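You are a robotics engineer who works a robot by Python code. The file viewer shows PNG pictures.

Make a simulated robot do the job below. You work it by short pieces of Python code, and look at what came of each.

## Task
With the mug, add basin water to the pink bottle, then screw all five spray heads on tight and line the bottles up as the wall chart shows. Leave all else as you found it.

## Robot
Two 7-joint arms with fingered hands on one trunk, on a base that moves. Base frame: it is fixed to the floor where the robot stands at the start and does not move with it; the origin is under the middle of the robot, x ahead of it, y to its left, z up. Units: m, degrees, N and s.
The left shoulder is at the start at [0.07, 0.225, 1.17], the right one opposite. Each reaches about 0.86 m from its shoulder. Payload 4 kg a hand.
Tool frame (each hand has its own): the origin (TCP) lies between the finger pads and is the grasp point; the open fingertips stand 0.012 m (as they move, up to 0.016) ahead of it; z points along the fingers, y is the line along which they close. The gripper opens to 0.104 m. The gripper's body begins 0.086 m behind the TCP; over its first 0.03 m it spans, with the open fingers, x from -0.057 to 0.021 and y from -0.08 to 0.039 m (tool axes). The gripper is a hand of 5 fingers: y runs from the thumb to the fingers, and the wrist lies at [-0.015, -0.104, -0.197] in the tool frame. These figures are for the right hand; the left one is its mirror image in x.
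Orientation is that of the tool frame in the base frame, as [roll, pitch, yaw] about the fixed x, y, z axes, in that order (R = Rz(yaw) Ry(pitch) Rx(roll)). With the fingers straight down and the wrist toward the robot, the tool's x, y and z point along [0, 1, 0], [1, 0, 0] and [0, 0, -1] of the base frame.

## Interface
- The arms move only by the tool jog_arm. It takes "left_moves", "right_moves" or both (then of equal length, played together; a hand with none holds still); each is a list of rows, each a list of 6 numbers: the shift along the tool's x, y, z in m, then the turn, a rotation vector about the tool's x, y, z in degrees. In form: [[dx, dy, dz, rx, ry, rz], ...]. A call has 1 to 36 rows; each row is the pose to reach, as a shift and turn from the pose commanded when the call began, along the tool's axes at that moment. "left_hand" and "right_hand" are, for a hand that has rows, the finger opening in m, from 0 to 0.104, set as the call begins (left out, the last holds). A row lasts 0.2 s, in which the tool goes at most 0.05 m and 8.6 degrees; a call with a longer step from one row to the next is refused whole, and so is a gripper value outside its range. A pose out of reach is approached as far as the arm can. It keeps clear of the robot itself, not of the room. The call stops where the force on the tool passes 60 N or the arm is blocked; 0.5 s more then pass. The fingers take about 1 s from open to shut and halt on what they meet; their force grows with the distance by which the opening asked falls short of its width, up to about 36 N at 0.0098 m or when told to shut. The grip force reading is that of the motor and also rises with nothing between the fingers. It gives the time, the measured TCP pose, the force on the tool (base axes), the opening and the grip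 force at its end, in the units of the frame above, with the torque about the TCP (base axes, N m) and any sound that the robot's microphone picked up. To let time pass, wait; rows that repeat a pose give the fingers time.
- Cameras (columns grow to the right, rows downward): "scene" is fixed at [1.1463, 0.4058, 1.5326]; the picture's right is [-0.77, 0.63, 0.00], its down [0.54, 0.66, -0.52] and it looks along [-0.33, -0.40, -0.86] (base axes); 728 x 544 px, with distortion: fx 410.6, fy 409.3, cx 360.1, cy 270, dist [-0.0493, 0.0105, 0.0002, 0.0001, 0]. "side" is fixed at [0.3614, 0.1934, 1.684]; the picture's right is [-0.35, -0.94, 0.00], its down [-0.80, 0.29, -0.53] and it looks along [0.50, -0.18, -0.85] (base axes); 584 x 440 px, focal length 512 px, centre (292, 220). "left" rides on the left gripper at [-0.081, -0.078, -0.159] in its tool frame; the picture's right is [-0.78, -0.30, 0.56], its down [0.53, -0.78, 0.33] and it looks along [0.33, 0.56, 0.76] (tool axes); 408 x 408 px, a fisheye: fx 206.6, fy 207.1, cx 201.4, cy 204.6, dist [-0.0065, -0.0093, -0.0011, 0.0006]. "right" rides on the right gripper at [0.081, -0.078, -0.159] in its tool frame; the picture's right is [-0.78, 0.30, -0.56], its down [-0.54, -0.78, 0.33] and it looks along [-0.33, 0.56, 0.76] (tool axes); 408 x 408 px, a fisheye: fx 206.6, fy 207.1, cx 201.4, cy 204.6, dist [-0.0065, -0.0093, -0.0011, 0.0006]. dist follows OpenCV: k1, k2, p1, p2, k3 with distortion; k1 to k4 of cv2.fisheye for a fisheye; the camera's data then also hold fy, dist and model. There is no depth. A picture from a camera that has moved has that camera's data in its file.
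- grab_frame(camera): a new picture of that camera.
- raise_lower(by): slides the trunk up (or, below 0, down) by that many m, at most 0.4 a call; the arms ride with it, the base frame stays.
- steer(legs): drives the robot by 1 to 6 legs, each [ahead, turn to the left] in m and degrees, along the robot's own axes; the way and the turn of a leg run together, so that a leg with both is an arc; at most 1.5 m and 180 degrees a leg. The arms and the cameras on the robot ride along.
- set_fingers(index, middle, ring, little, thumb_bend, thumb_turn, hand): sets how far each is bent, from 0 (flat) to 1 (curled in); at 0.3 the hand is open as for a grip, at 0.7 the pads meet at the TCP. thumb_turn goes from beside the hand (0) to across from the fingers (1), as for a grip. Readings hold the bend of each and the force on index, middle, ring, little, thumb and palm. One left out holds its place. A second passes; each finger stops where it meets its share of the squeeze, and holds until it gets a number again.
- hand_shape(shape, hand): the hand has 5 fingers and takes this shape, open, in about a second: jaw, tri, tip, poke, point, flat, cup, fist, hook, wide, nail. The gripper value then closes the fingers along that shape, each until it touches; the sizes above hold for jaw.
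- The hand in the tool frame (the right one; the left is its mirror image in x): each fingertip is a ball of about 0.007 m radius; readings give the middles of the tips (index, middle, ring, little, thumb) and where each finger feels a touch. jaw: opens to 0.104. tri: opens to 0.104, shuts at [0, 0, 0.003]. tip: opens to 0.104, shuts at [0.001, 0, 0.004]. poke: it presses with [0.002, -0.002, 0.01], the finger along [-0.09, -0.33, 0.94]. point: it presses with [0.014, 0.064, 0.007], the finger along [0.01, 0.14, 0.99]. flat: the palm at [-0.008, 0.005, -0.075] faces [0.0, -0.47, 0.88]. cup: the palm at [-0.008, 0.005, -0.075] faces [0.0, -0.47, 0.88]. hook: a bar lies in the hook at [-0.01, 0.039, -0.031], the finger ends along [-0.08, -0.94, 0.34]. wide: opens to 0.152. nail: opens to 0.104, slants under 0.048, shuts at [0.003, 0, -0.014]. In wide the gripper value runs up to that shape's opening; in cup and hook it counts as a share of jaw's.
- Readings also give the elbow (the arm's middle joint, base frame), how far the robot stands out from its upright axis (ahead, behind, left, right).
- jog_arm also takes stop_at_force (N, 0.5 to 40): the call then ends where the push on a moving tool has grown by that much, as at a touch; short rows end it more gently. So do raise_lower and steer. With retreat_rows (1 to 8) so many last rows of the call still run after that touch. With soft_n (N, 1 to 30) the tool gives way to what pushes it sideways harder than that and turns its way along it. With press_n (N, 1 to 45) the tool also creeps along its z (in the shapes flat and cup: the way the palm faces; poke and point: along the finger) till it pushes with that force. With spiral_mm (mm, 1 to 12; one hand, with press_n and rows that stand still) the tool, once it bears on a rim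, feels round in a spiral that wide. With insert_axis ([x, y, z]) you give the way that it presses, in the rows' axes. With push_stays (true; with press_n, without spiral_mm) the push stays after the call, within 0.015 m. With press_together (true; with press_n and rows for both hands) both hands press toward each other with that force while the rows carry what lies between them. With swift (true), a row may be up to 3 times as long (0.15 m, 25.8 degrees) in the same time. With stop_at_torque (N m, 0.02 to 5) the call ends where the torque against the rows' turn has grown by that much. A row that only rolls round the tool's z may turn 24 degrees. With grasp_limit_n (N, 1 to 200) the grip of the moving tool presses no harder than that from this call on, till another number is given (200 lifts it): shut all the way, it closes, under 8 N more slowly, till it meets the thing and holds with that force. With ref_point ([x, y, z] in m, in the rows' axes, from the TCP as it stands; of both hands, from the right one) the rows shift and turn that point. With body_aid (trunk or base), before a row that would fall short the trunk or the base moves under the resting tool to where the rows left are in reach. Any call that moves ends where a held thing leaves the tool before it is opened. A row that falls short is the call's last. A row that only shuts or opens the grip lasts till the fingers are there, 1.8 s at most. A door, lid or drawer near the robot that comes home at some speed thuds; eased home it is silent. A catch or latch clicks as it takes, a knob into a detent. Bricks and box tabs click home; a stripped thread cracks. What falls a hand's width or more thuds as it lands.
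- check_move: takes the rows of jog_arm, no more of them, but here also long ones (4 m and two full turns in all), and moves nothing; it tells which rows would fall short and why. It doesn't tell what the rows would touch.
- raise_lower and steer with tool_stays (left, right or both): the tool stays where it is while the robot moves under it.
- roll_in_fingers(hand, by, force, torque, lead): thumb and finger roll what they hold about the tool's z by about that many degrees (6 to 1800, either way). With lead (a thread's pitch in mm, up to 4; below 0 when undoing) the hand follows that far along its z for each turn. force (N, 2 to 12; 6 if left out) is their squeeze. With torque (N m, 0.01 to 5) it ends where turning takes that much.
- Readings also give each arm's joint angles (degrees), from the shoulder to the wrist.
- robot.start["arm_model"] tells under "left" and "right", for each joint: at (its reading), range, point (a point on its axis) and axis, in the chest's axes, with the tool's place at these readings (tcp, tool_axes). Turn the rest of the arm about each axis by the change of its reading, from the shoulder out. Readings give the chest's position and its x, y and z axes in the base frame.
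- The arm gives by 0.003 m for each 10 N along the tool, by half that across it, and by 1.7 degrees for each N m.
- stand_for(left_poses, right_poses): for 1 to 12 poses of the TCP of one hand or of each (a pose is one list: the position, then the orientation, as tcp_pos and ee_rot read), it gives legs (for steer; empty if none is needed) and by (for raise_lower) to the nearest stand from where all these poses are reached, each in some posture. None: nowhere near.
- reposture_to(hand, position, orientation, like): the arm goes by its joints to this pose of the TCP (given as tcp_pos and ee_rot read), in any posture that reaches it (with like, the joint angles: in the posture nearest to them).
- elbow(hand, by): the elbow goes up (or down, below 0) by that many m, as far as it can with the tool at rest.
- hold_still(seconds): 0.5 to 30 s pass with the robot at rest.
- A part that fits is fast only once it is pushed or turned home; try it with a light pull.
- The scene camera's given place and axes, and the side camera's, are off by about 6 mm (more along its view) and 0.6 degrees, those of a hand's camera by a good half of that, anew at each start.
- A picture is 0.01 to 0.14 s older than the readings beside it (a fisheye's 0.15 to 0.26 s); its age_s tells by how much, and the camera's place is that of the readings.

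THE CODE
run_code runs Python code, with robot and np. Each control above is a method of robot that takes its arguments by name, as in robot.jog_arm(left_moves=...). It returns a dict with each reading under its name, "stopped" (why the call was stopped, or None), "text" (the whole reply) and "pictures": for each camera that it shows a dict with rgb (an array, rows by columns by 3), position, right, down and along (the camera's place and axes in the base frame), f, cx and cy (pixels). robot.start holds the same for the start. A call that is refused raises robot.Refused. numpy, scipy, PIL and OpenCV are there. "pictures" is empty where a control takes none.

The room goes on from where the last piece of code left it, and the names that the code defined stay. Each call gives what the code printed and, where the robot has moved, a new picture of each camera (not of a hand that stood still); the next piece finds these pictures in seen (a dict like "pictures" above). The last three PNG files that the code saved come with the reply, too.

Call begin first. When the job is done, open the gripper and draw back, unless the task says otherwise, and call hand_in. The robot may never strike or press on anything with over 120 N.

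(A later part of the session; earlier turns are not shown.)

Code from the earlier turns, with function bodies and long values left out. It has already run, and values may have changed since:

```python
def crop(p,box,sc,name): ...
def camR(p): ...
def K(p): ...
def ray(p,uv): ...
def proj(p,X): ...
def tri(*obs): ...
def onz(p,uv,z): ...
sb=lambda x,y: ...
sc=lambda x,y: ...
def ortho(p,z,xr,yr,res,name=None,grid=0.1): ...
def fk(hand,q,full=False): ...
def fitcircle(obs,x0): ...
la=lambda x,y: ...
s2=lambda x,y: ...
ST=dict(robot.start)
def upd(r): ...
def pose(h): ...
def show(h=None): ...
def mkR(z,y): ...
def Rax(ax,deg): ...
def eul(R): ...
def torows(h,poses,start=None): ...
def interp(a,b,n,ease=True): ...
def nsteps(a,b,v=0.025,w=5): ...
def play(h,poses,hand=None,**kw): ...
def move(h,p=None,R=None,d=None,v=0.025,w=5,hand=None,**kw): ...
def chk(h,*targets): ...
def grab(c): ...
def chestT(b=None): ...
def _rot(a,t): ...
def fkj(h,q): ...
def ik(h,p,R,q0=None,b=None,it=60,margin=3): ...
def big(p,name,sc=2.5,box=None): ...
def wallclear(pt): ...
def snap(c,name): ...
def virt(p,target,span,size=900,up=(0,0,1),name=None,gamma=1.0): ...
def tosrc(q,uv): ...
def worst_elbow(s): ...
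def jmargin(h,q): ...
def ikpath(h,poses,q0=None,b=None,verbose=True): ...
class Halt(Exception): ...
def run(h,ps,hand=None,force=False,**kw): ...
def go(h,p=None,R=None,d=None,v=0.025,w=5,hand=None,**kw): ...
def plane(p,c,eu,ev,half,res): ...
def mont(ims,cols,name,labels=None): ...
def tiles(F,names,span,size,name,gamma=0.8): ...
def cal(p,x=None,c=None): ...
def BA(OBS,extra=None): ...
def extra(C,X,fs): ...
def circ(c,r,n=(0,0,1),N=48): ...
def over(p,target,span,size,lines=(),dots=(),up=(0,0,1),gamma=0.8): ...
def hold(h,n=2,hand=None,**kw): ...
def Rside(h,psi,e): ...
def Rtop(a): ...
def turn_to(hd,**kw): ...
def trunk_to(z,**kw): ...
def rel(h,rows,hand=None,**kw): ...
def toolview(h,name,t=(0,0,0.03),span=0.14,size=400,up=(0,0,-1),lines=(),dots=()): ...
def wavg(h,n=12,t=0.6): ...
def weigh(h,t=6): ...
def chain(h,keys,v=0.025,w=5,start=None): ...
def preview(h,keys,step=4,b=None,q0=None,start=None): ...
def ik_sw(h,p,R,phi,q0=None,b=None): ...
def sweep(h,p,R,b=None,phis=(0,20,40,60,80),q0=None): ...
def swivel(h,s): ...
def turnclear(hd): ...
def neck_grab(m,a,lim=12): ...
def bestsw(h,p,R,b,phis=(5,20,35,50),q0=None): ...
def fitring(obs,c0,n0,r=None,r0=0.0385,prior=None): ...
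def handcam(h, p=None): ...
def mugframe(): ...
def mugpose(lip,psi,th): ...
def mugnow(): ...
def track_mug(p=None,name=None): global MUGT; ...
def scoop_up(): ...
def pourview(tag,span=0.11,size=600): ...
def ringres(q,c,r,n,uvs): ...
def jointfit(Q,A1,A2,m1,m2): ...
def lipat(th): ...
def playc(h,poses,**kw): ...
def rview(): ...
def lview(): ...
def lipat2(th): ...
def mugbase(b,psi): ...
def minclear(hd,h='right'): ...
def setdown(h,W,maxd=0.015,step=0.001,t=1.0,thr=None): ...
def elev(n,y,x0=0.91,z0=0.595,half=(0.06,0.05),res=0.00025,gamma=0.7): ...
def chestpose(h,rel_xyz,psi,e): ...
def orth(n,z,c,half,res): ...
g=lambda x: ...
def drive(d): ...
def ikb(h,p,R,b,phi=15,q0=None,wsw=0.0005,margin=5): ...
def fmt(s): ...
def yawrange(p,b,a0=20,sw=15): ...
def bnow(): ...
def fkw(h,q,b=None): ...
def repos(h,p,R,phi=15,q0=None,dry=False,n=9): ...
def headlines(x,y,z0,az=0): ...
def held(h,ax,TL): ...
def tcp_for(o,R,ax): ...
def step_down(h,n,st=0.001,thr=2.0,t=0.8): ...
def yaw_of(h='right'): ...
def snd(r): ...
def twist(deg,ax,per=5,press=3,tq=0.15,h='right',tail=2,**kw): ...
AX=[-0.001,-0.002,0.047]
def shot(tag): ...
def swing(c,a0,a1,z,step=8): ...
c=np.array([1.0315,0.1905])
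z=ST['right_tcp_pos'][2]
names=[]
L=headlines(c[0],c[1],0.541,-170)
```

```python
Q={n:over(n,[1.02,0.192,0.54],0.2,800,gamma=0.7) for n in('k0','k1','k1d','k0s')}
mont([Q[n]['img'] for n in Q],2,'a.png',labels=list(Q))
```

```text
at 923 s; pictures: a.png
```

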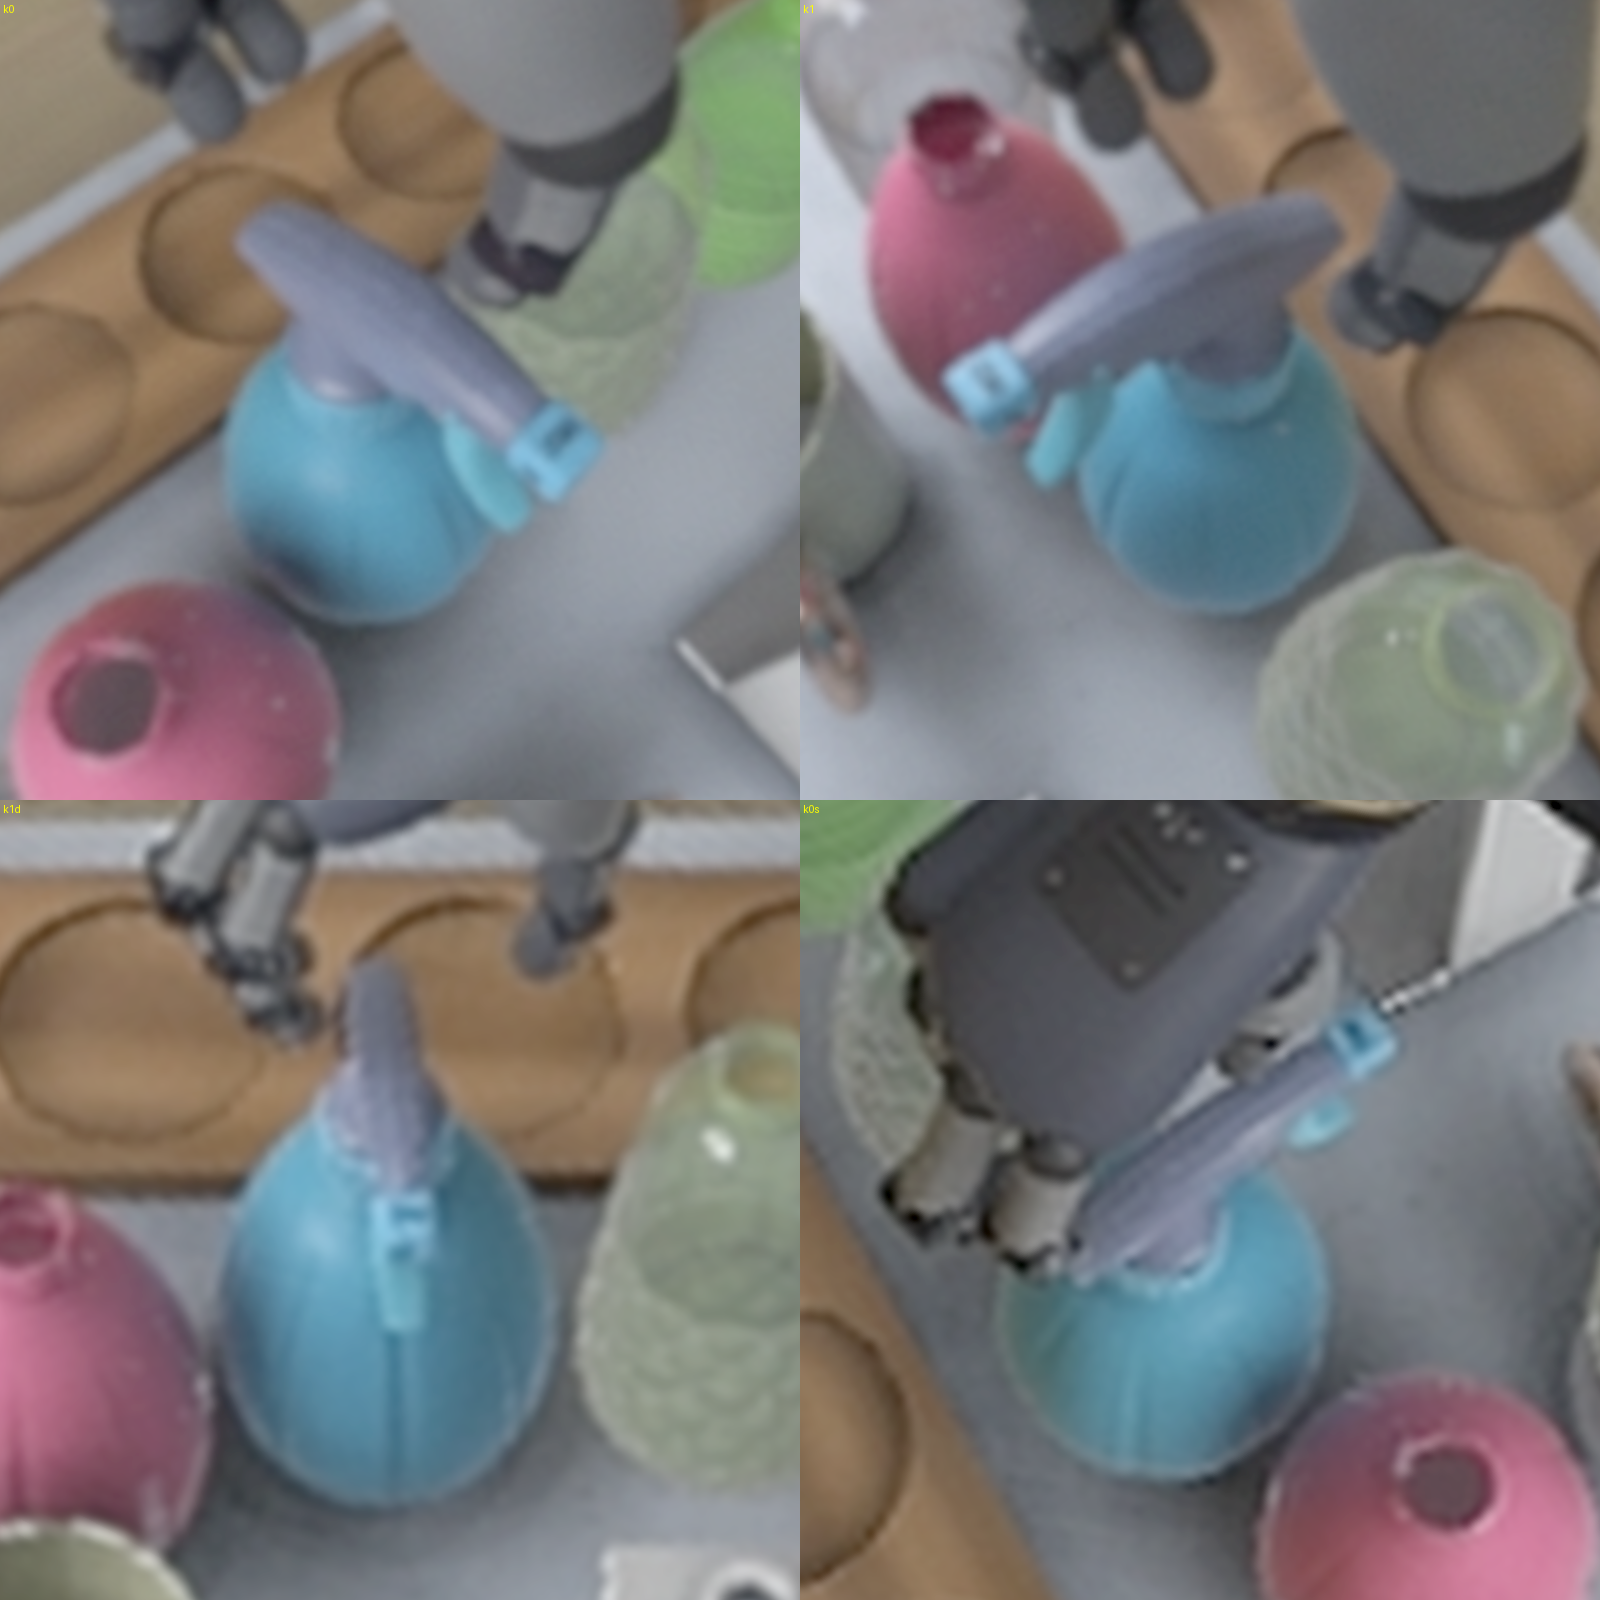

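```python
print('nozzle',tri((Q['k0'],(558,443)),(Q['k1'],(188,378)),(Q['k1d'],(405,415)),(Q['k0s'],(558,233))))
print('collar',tri((Q['k1d'],(385,325)),(Q['k0s'],(365,425)),(Q['k0'],(355,352)),(Q['k1'],(428,330))))
print('belly',tri((Q['k1d'],(387,540)),(Q['k0s'],(362,520)),(Q['k0'],(368,478)),(Q['k1'],(417,470))))
print('pink',tri((Q['k0'],(105,703)),(Q['k1'],(152,125)),(Q['k1d'],(22,432)),(Q['k0s'],(648,683))))
print('tall',tri((Q['k1'],(692,648)),(Q['k1d'],(762,270))))
```

```text
nozzle (array([0.9752, 0.1912, 0.6089]), [0.0017, 0.001, 0.0009, 0.0018])
collar (array([1.0317, 0.1968, 0.5569]), [0.0012, 0.0009, 0.0007, 0.0011])
belly (array([1.0322, 0.1966, 0.4489]), [0.0027, 0.002, 0.0021, 0.0033])
pink (array([1.0023, 0.2864, 0.5554]), [0.0016, 0.0008, 0.0014, 0.0015])
tall (array([1.031 , 0.1041, 0.5839]), [0.0004, 0.0004])
at 923 s; pictures: none, as the robot has not moved
```

```python
def regrip(c,a,zg,lim=22,op=0.044):
    R=Rtop(a); p=np.array([c[0],c[1],0])+R@np.array([0,0.001,0]); z=ST['right_tcp_pos'][2]
    go('right',[p[0],p[1],z],R,v=0.01,w=8,hand=op)
    r=upd(robot.raise_lower(by=float(zg-ST['right_tcp_pos'][2]),stop_at_force=2.5))
    if r['stopped']: show('right'); raise Halt(r['stopped'])
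    hold('right',5,0.0,grasp_limit_n=4); r=hold('right',3,0.0,grasp_limit_n=lim)
    print('grip',ST['right_gripper_width'],ST['right_finger forces'],r.get('right_touch'),ST['right_tcp_pos'],ST['right_force'])
    return r
c=np.array([1.0318,0.1955])
regrip(c,96,0.591)
AX=[0,-0.001,0.047]
hold('right',8,press_n=8)
names=[]
for i in range(4):
    r=twist(45,AX,per=4,press=8,tq=0.2); shot('l%d'%i)
    if r['stopped']: break
mont([over(n+'s',[1.032,0.195,0.48],0.13,400,gamma=1.0)['img'] for n in names]+[over(n,[1.032,0.195,0.52],0.17,400,gamma=1.0)['img'] for n in names],len(names),'a.png')
```

```text
grip 0.0069 [11.1, 10.1, 0.0, 0.0, 21.2, 0.0] [[0.01, 0.0062, 0.0046], [-0.0092, 0.0072, 0.0037], None, None, [0.0002, -0.0098, 0.0041]] [1.0326, 0.1967, 0.5897] [-0.5, -0.1, 0.1]
yaw 51.2 axis [1.0308 0.197  0.5419] F [-0.66, 1.51, 7.94] M [-0.06, 0.06, 0.04] w 0.0087 [12.4, 12.1, 0.0, 0.1, 24.9, 0.0] q [8, 38, 55, 68, 33, -72, -31] {}
yaw 6.1 axis [1.032  0.1984 0.5422] F [0.77, 1.26, 7.9] M [-0.01, 0.05, 0.0] w 0.0087 [12.4, 12.2, 0.0, 0.1, 24.8, 0.0] q [16, 28, 52, 77, -8, -73, 17] {}
yaw -38.8 axis [1.0325 0.1962 0.5419] F [1.08, -0.2, 8.1] M [-0.03, 0.04, -0.01] w 0.0069 [11.6, 12.9, 0.1, 0.0, 23.1, 0.0] q [31, 27, 50, 63, -40, -84, 60] {}
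yaw -83.8 axis [1.0312 0.1975 0.5399] F [-1.53, -0.35, 7.45] M [0.06, 0.01, 0.03] w 0.0067 [13.2, 9.6, 0.0, 0.0, 24.7, 0.1] q [60, 45, 45, 8, -56, -92, 115] {}
at 949 s; pictures: scene, right, left, side, a.png
```

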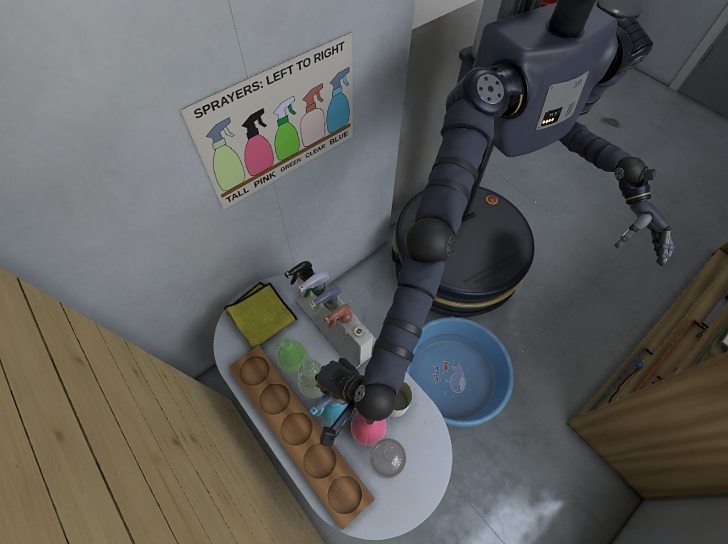

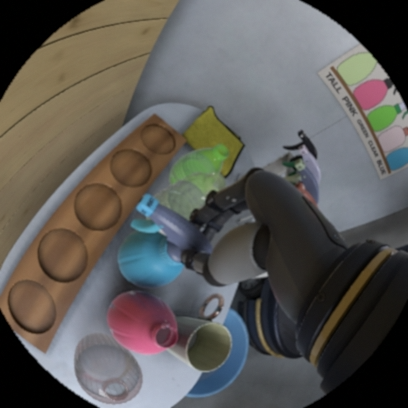

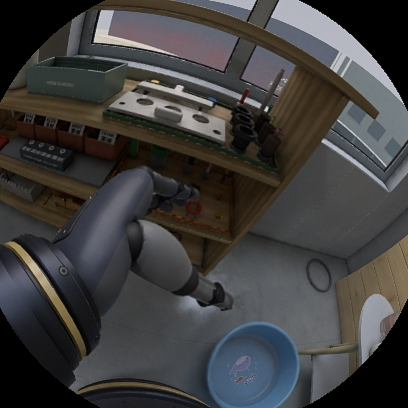

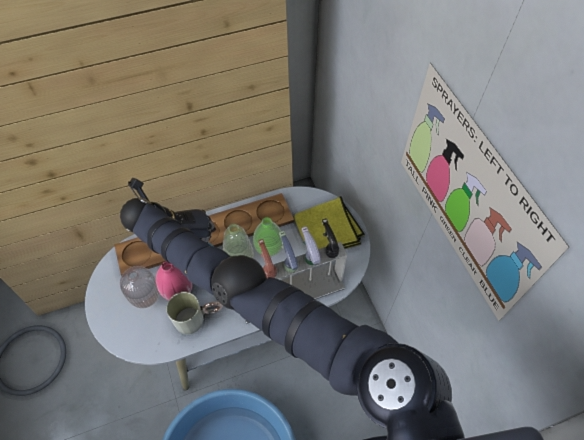

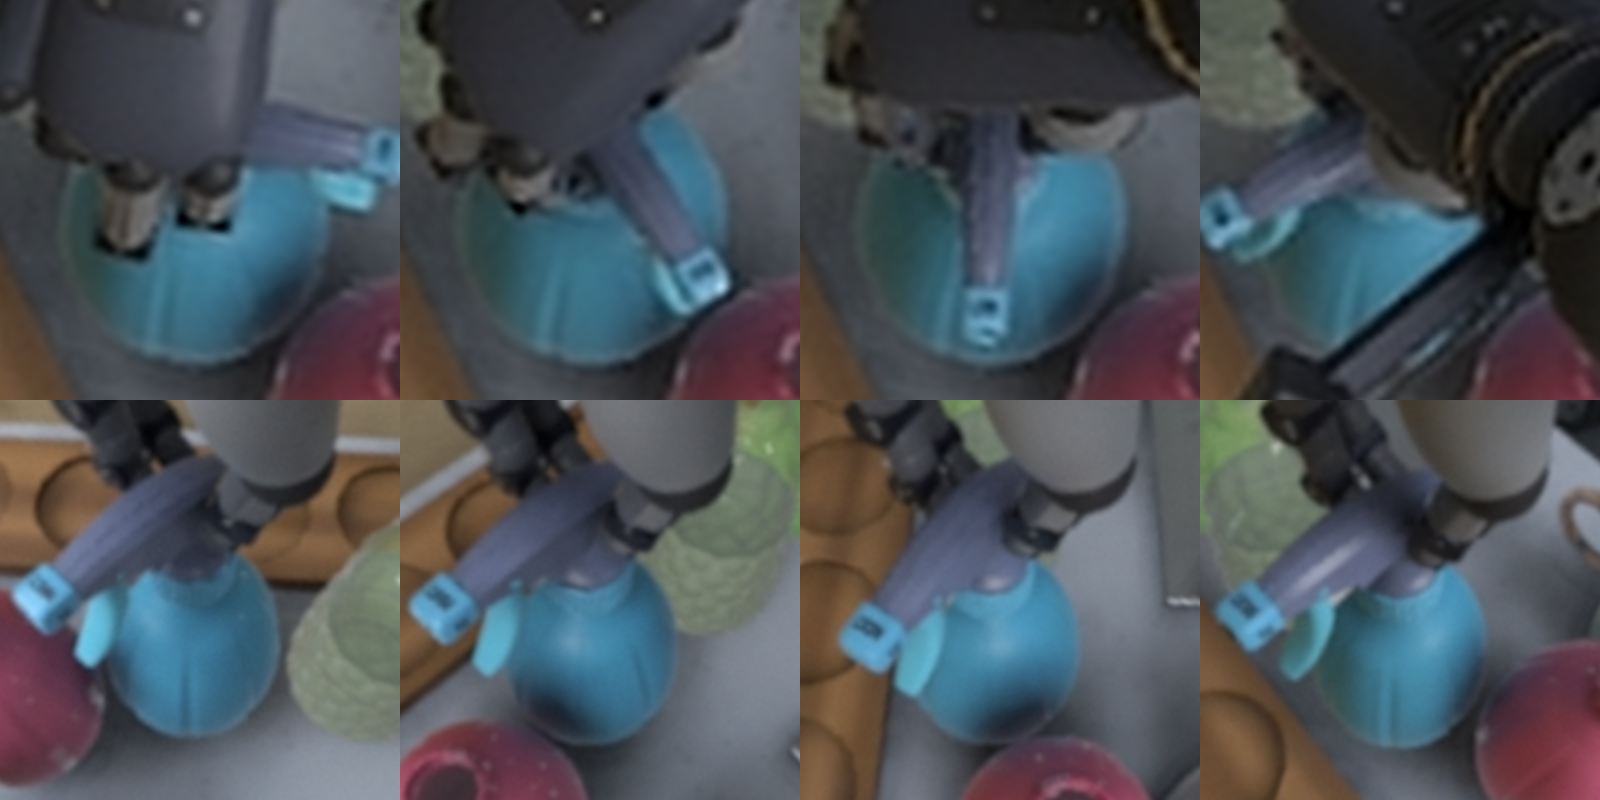

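```python
def release(op=0.044,up=0.04):
    f=weigh('right',0.6)
    if f[2]>2: rel('right',[[0,0,-0.0003*f[2]*k,0,0,0] for k in (0.5,1)])
    hold('right',4,op); zr=ST['right_tcp_pos'][2]
    r=upd(robot.raise_lower(by=up)); return zr
def stroke(total,press=8,tq=0.2,seg=45,tag='m'):
    hold('right',8,press_n=press); done=0; k=0
    while done<total-0.5:
        d=min(seg,total-done); r=twist(d,AX,per=4,press=press,tq=tq); done+=d; shot('%s%d'%(tag,k)); k+=1
        if r['stopped']: return r
    return r
def showshots(c,z=0.48):
    mont([over(n+'s',[c[0],c[1],z],0.14,400,gamma=0.9)['img'] for n in names]+[over(n,[c[0],c[1],z+0.04],0.17,400,gamma=0.9)['img'] for n in names],len(names),'a.png')
a=yaw_of(); zr=release()
swing(c,a,10,ST['right_tcp_pos'][2]); trunk_to(0.99,tool_stays='right'); swing(c,10,a+180,ST['right_tcp_pos'][2])
c=np.array([1.0318,0.1965])
regrip(c,a+180,0.588)
names=[]; r=stroke(180); showshots(c); show('right')
```

```text
grip 0.0079 [7.0, 16.0, 0.0, 0.0, 21.6, 0.0] [[0.0087, 0.0081, 0.0036], [-0.0027, 0.0099, 0.009], None, None, [-0.0001, -0.0081, 0.0043]] [1.0299, 0.1973, 0.5882] [0.4, 0.9, 1.0]
yaw 51.4 axis [1.0314 0.1969 0.5407] F [0.53, 1.9, 8.1] M [0.01, -0.09, -0.02] w 0.008 [8.0, 17.7, 0.1, 0.0, 22.3, 0.0] q [5, 40, 53, 71, 36, -73, -27] {}
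yaw 6.3 axis [1.0325 0.1984 0.5404] F [1.22, 0.66, 7.75] M [0.02, 0.06, 0.02] w 0.0103 [9.5, 14.4, 0.0, 0.1, 23.8, 0.0] q [13, 32, 49, 79, -3, -76, 21] {}
yaw -38.7 axis [1.0317 0.1937 0.5397] F [0.04, -0.98, 7.14] M [-0.02, 0.06, 0.04] w 0.0091 [8.3, 21.0, 0.1, 0.0, 25.5, 0.0] q [29, 30, 44, 65, -35, -89, 62] {}
yaw -83.6 axis [1.0307 0.1969 0.5386] F [-1.34, 0.1, 8.21] M [0.09, 0.04, 0.05] w 0.0095 [7.0, 15.3, 0.0, 0.1, 25.0, 0.0] q [56, 42, 42, 20, -50, -98, 110] {}
right pos [1.0308, 0.1956, 0.5856] rot [-179.6, 0.0, 6.4] F [-3.0, 1.1, 8.4] M [0.09, 0.04, 0.05] w 0.0095 gf 21.6 
   q [55.5, 41.8, 41.7, 20.3, -49.8, -97.5, 109.6] elbow [0.7335, 0.1519, 0.833] ff [7.0, 15.3, 0.0, 0.1, 25.0, 0.0]
t 985.7 base [0.239, -0.033, 79.8] chest [0.2365, -0.0349, 0.9534] out [0.526, 0.27, 0.341, 0.774] stopped None
at 986 s; pictures: scene, left, side, a.png
```

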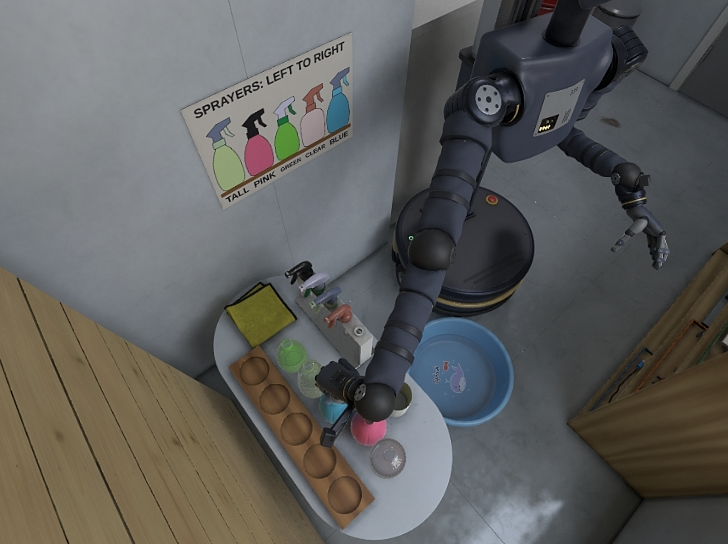

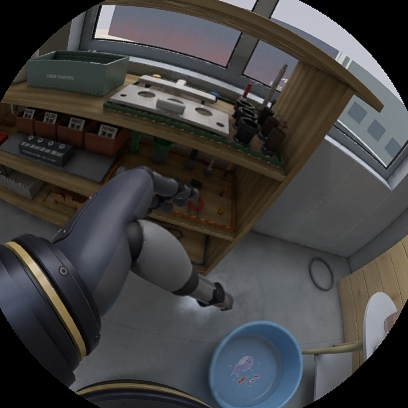

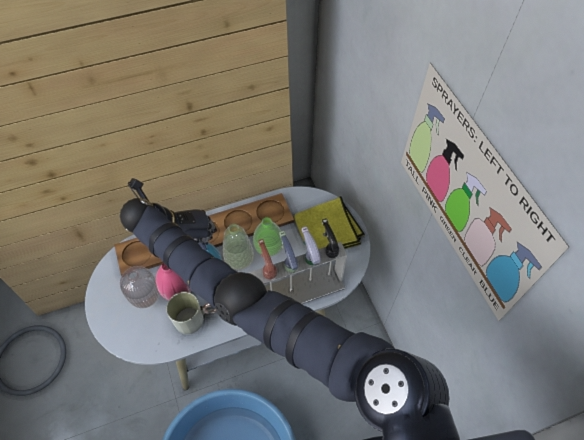

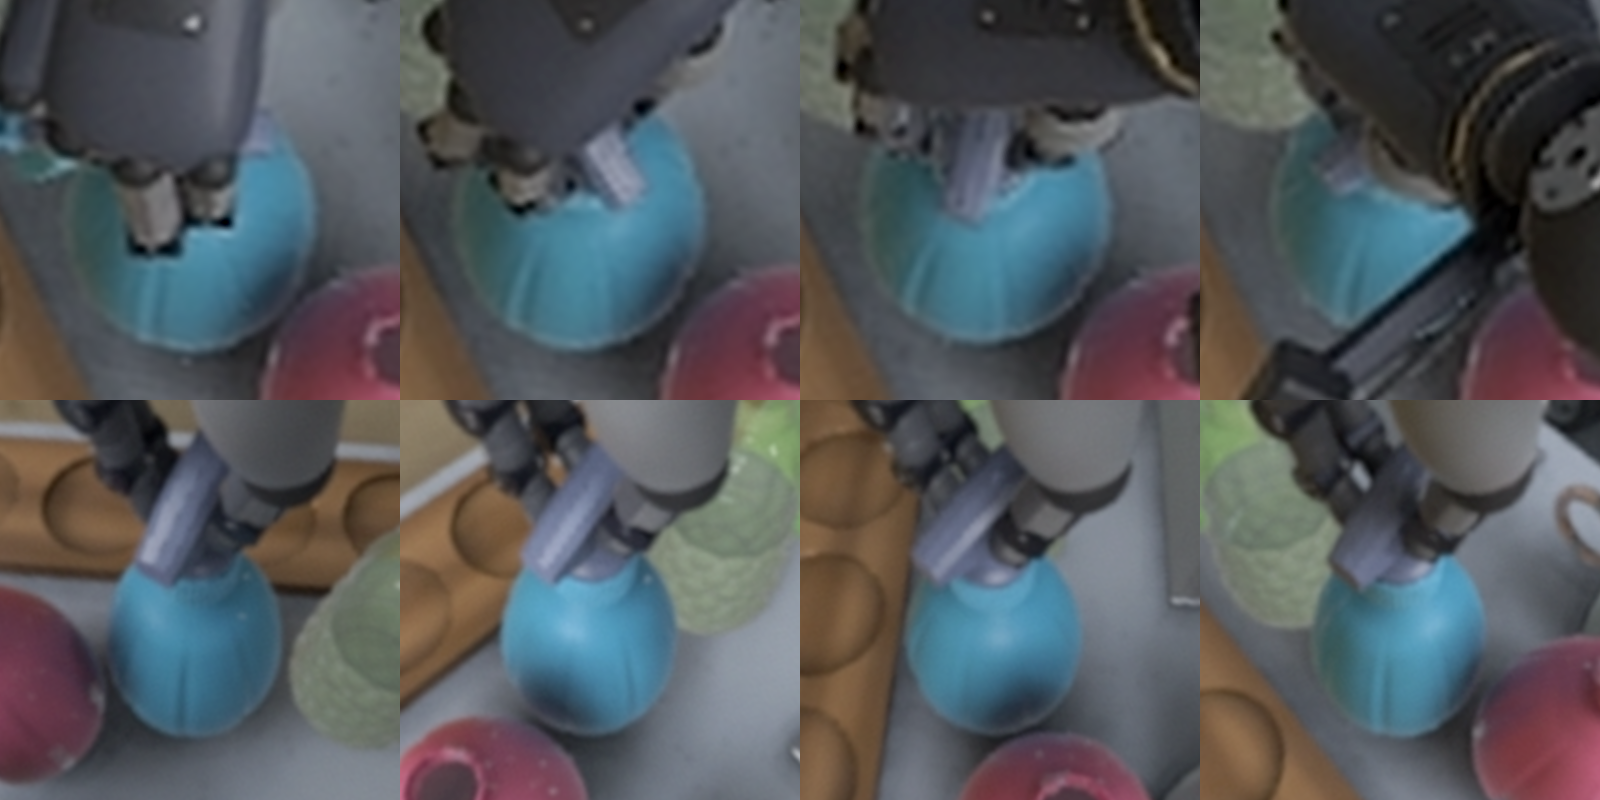

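```python
a=yaw_of(); zr=release()
swing(c,a,10,ST['right_tcp_pos'][2]); names=[]; shot('n0'); swing(c,10,a+180,ST['right_tcp_pos'][2]); shot('n1')
Q={n:over(n,[1.02,0.192,0.54],0.2,800,gamma=0.7) for n in('n0','n1','n1d','n0s')}
mont([Q[n]['img'] for n in Q],2,'a.png',labels=list(Q))
```

```text
at 1000 s; pictures: scene, right, left, side, a.png
```

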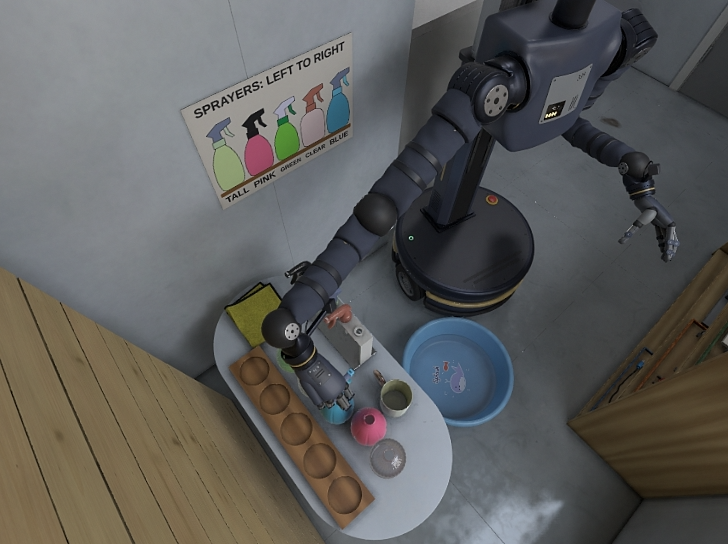

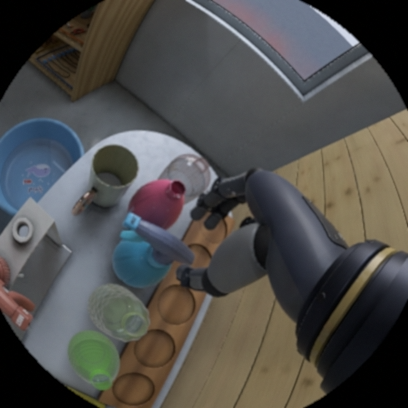

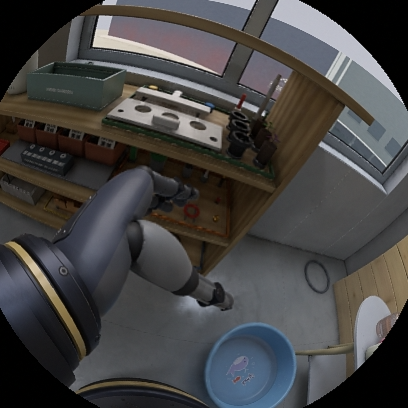

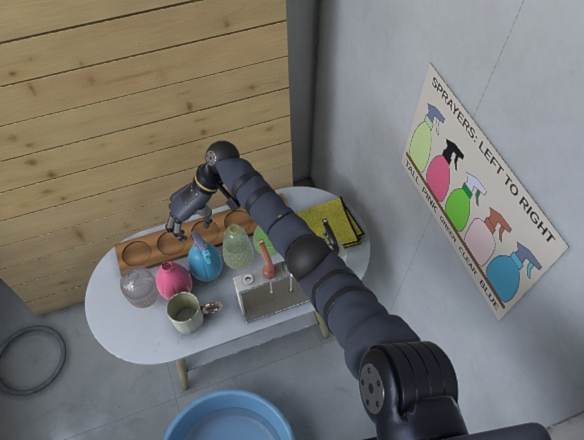

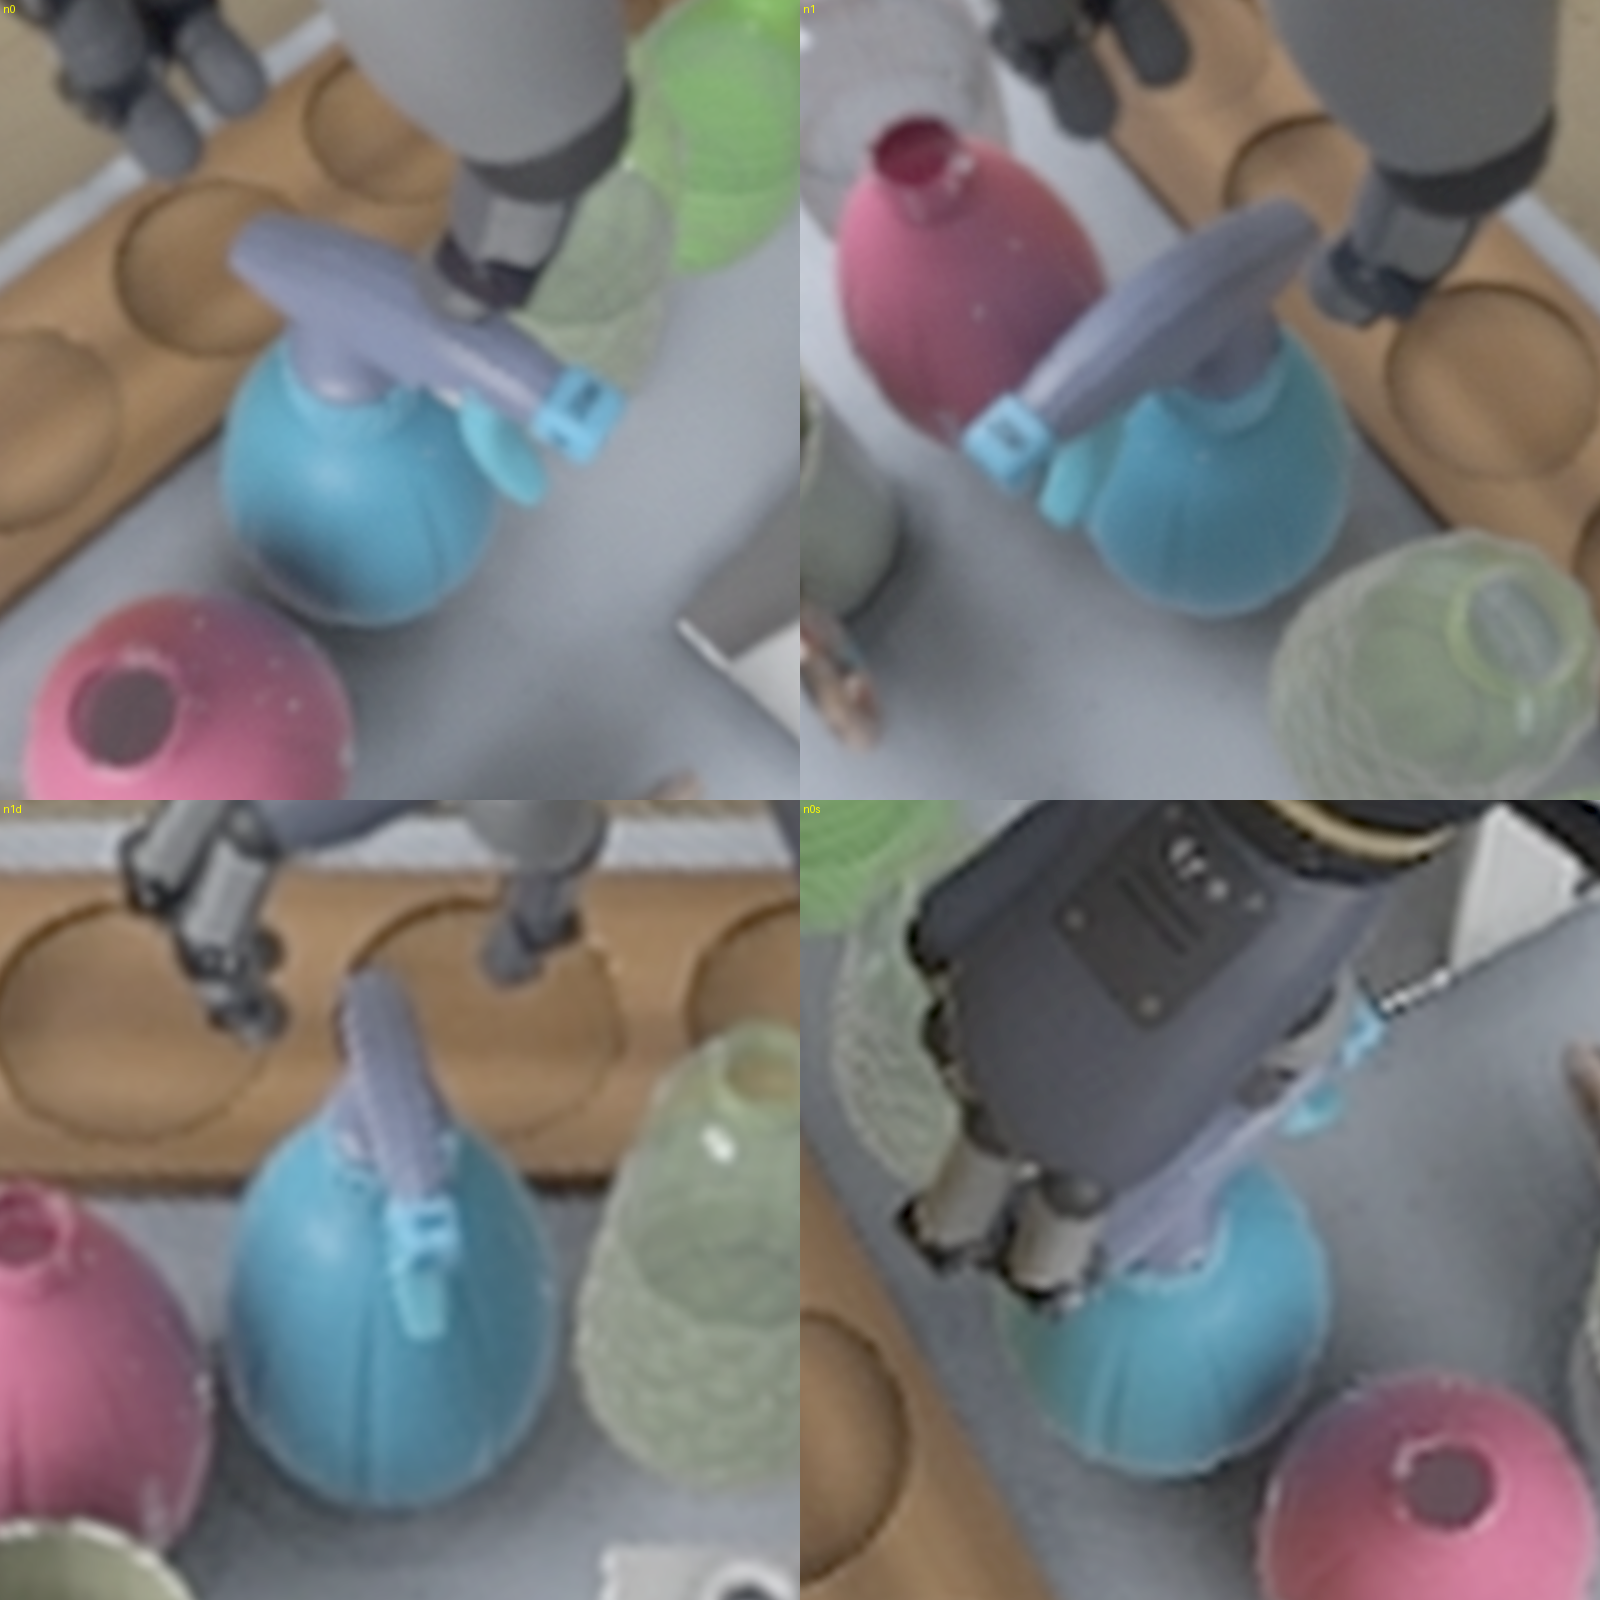

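```python
print('nozzle',tri((Q['n0'],(585,400)),(Q['n1'],(210,437)),(Q['n1d'],(428,420))))
c=np.array([1.0316,0.195])
regrip(c,99,0.590)
AX=[0,-0.001,0.047]
names=[]; shot('o_'); r=stroke(48,seg=12,tag='o'); showshots(c); show('right')
```

```text
nozzle (array([0.9747, 0.1858, 0.6067]), [0.0018, 0.0027, 0.0012])
grip 0.0111 [9.5, 11.5, 0.1, 0.1, 21.1, 0.0] [[0.008, 0.0086, 0.0031], [-0.0079, 0.0085, 0.0028], None, None, [-0.0008, -0.0076, 0.0037]] [1.0315, 0.1954, 0.5905] [0.1, -0.9, 0.2]
yaw 87.2 axis [1.0332 0.1972 0.5425] F [0.81, 0.59, 6.95] M [0.01, 0.0, 0.13] w 0.0107 [9.7, 13.7, 0.0, 0.1, 23.2, 0.0] q [12, 52, 47, 46, 57, -81, -69] {}
yaw 75.1 axis [1.0346 0.1954 0.5427] F [-0.33, 0.2, 7.89] M [0.0, -0.02, 0.09] w 0.0108 [8.4, 14.8, 0.0, 0.1, 23.0, 0.0] q [7, 48, 50, 56, 52, -77, -55] {}
yaw 63.1 axis [1.0345 0.1947 0.5426] F [0.24, -1.05, 8.09] M [-0.09, 0.02, 0.09] w 0.0102 [8.2, 14.6, 0.0, 0.0, 24.1, 0.1] q [5, 44, 52, 64, 45, -74, -41] {}
yaw 51.0 axis [1.0337 0.195  0.5423] F [-0.09, -0.52, 8.02] M [-0.02, 0.1, 0.06] w 0.0105 [10.2, 10.8, 0.0, 0.1, 22.5, 0.0] q [4, 40, 52, 70, 37, -71, -26] {}
right pos [1.0339, 0.1955, 0.5893] rot [179.4, 0.2, 141.0] F [-1.1, -0.2, 9.6] M [-0.02, 0.1, 0.06] w 0.0105 gf 22.4 
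   q [3.9, 40.5, 52.4, 70.1, 36.9, -71.3, -26.3] elbow [0.7016, -0.0194, 0.7197] ff [10.2, 10.8, 0.0, 0.1, 22.5, 0.0]
t 1018.7 base [0.239, -0.033, 79.8] chest [0.2361, -0.0351, 0.9588] out [0.519, 0.27, 0.341, 0.807] stopped None
at 1019 s; pictures: scene, right, left, side, a.png
```

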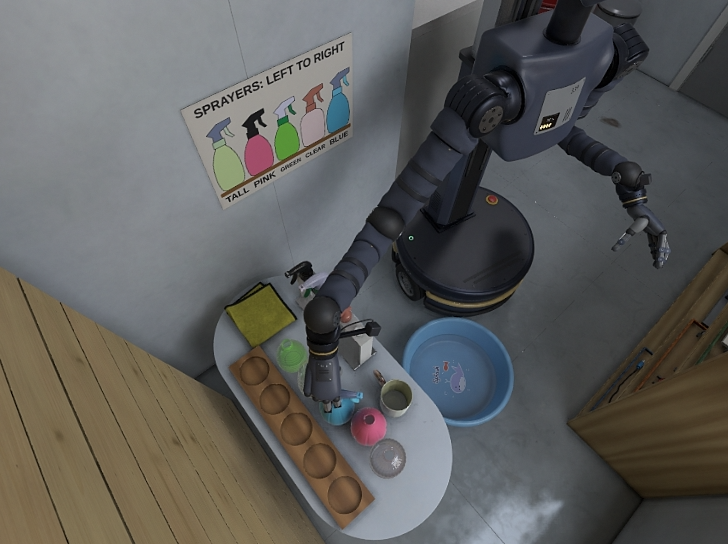

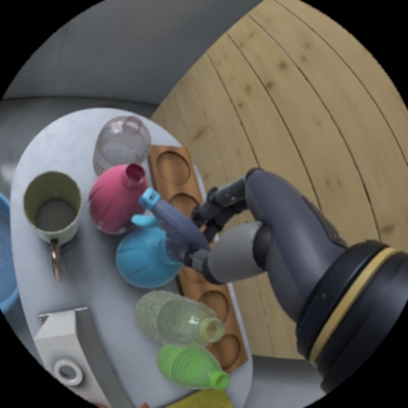

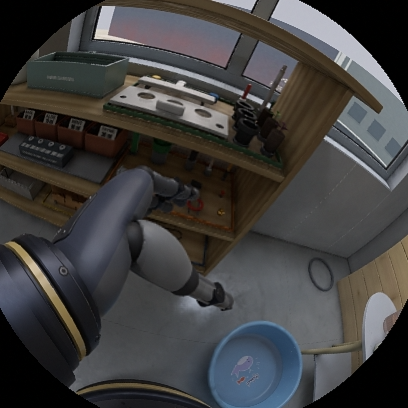

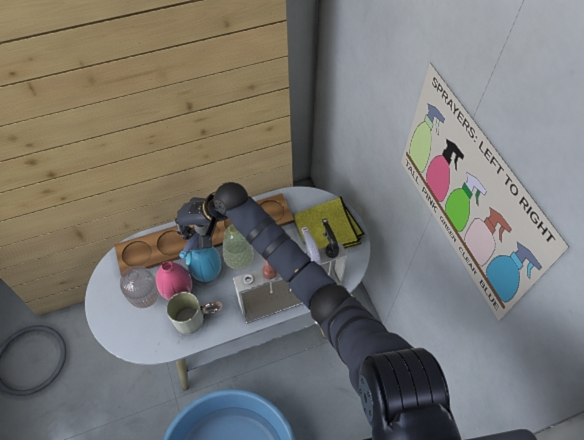

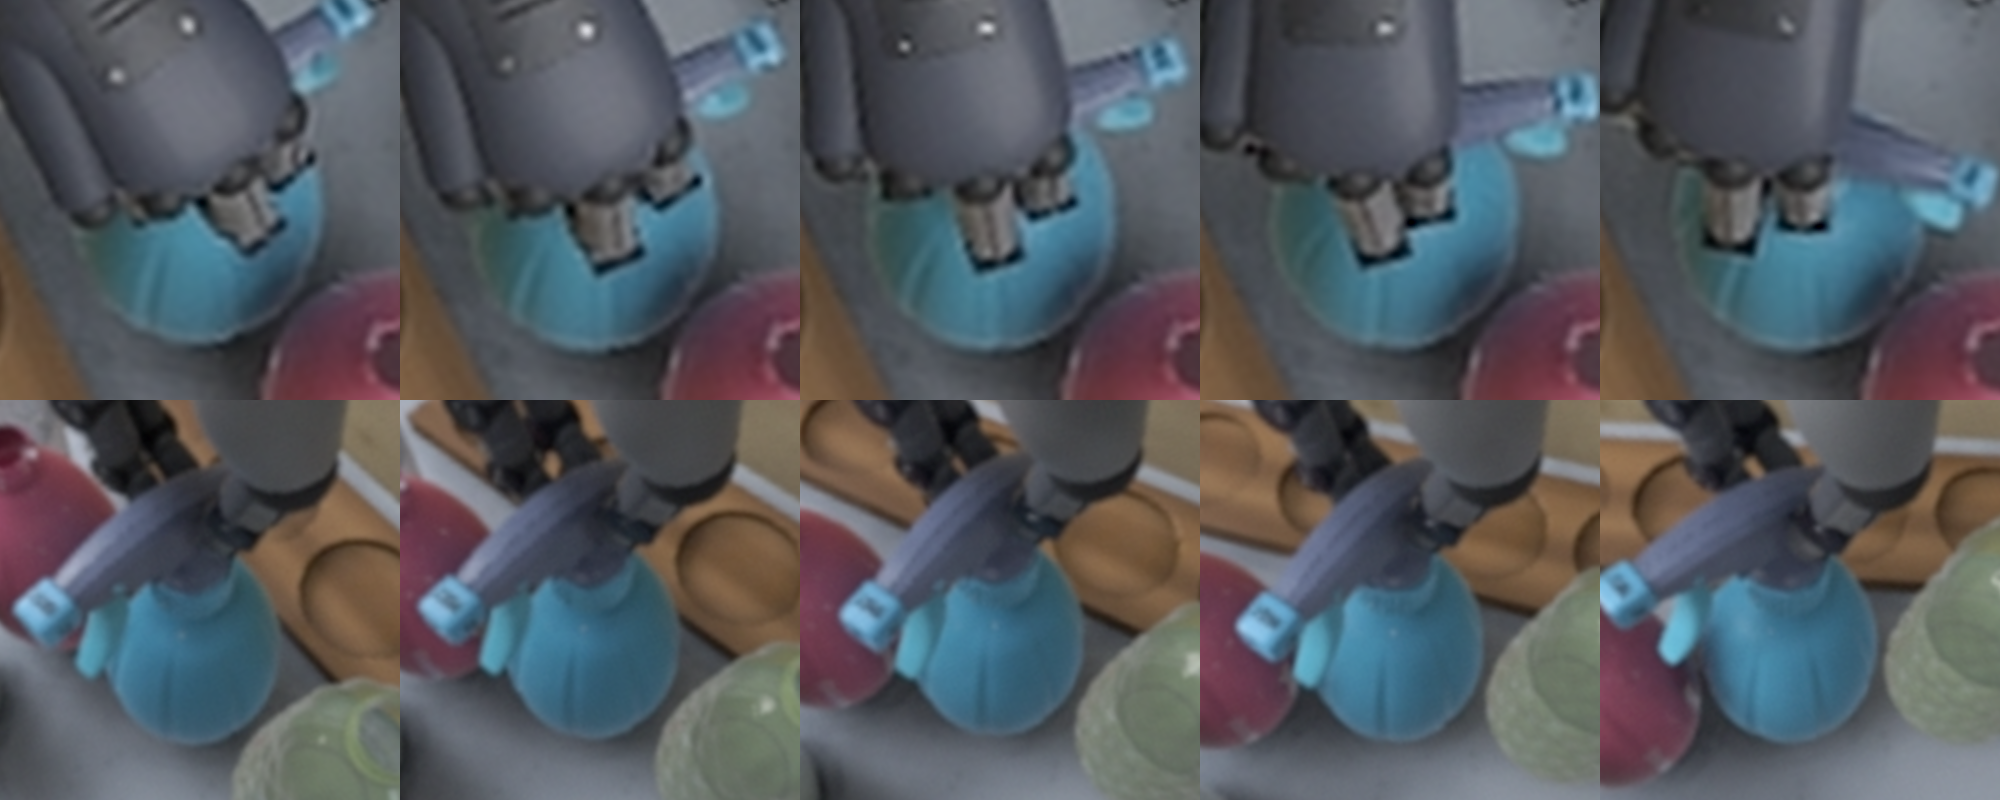

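```python
r=twist(40,AX,per=4,press=2,tq=0.3)
def burst(n=8,cam='scene',tgt=None,span=0.16,file='a.png'):
    for i in range(n): snap(cam,'bu%d'%i)
    tgt=tgt if tgt is not None else pose('right')[0]+[0,0,-0.11]
    mont([over('bu%d'%i,tgt,span,360)['img'] for i in range(n)],4,file)
rel('right',[[0,0,-0.001*(i+1),0,0,0] for i in range(8)])
for i in range(4):
    f=weigh('right',0.6); print(f,ST['right_force'],ST['right_moment'],ST['right_gripper_width'],ST['right_finger forces'])
burst()
f=weigh('right',0.6); print(f,ST['right_tcp_pos'])
rel('right',[[0,0,0.001*(i+1),0,0,0] for i in range(4)])
setdown('right',4,maxd=0.008,thr=-0.5,t=0.6)
```

```text
yaw 11.0 axis [1.0316 0.1943 0.5411] F [-0.52, -1.51, 2.44] M [0.02, 0.04, 0.02] w 0.009 [5.4, 14.4, 0.0, 0.0, 21.4, 0.1] q [10, 32, 50, 79, 2, -75, 17] {}
[ 0.31 -0.12 -4.45] [-0.2, -0.2, -3.9] [0.0, -0.03, 0.02] 0.0075 [7.8, 13.8, 0.0, 0.0, 21.2, 0.1]
[ 0.03 -0.01 -4.66] [-0.5, 0.1, -5.1] [-0.06, 0.02, 0.0] 0.0086 [9.5, 9.8, 0.0, 0.1, 19.7, 0.0]
[-0.61 -0.19 -4.33] [-0.3, 0.0, -5.0] [0.01, -0.02, 0.0] 0.0087 [8.7, 10.9, 0.0, 0.1, 20.2, 0.0]
[ 0.14  0.05 -4.69] [0.2, 0.1, -4.8] [0.01, -0.05, 0.01] 0.0081 [7.5, 10.9, 0.1, 0.1, 18.7, 0.0]
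[-0.26  0.04 -4.37] [1.0331, 0.1947, 0.5923]
down after 2 [ 0.38  0.07 -0.38] [1.0335, 0.1942, 0.5894]
at 1035 s; pictures: scene, right, side, a.png
```

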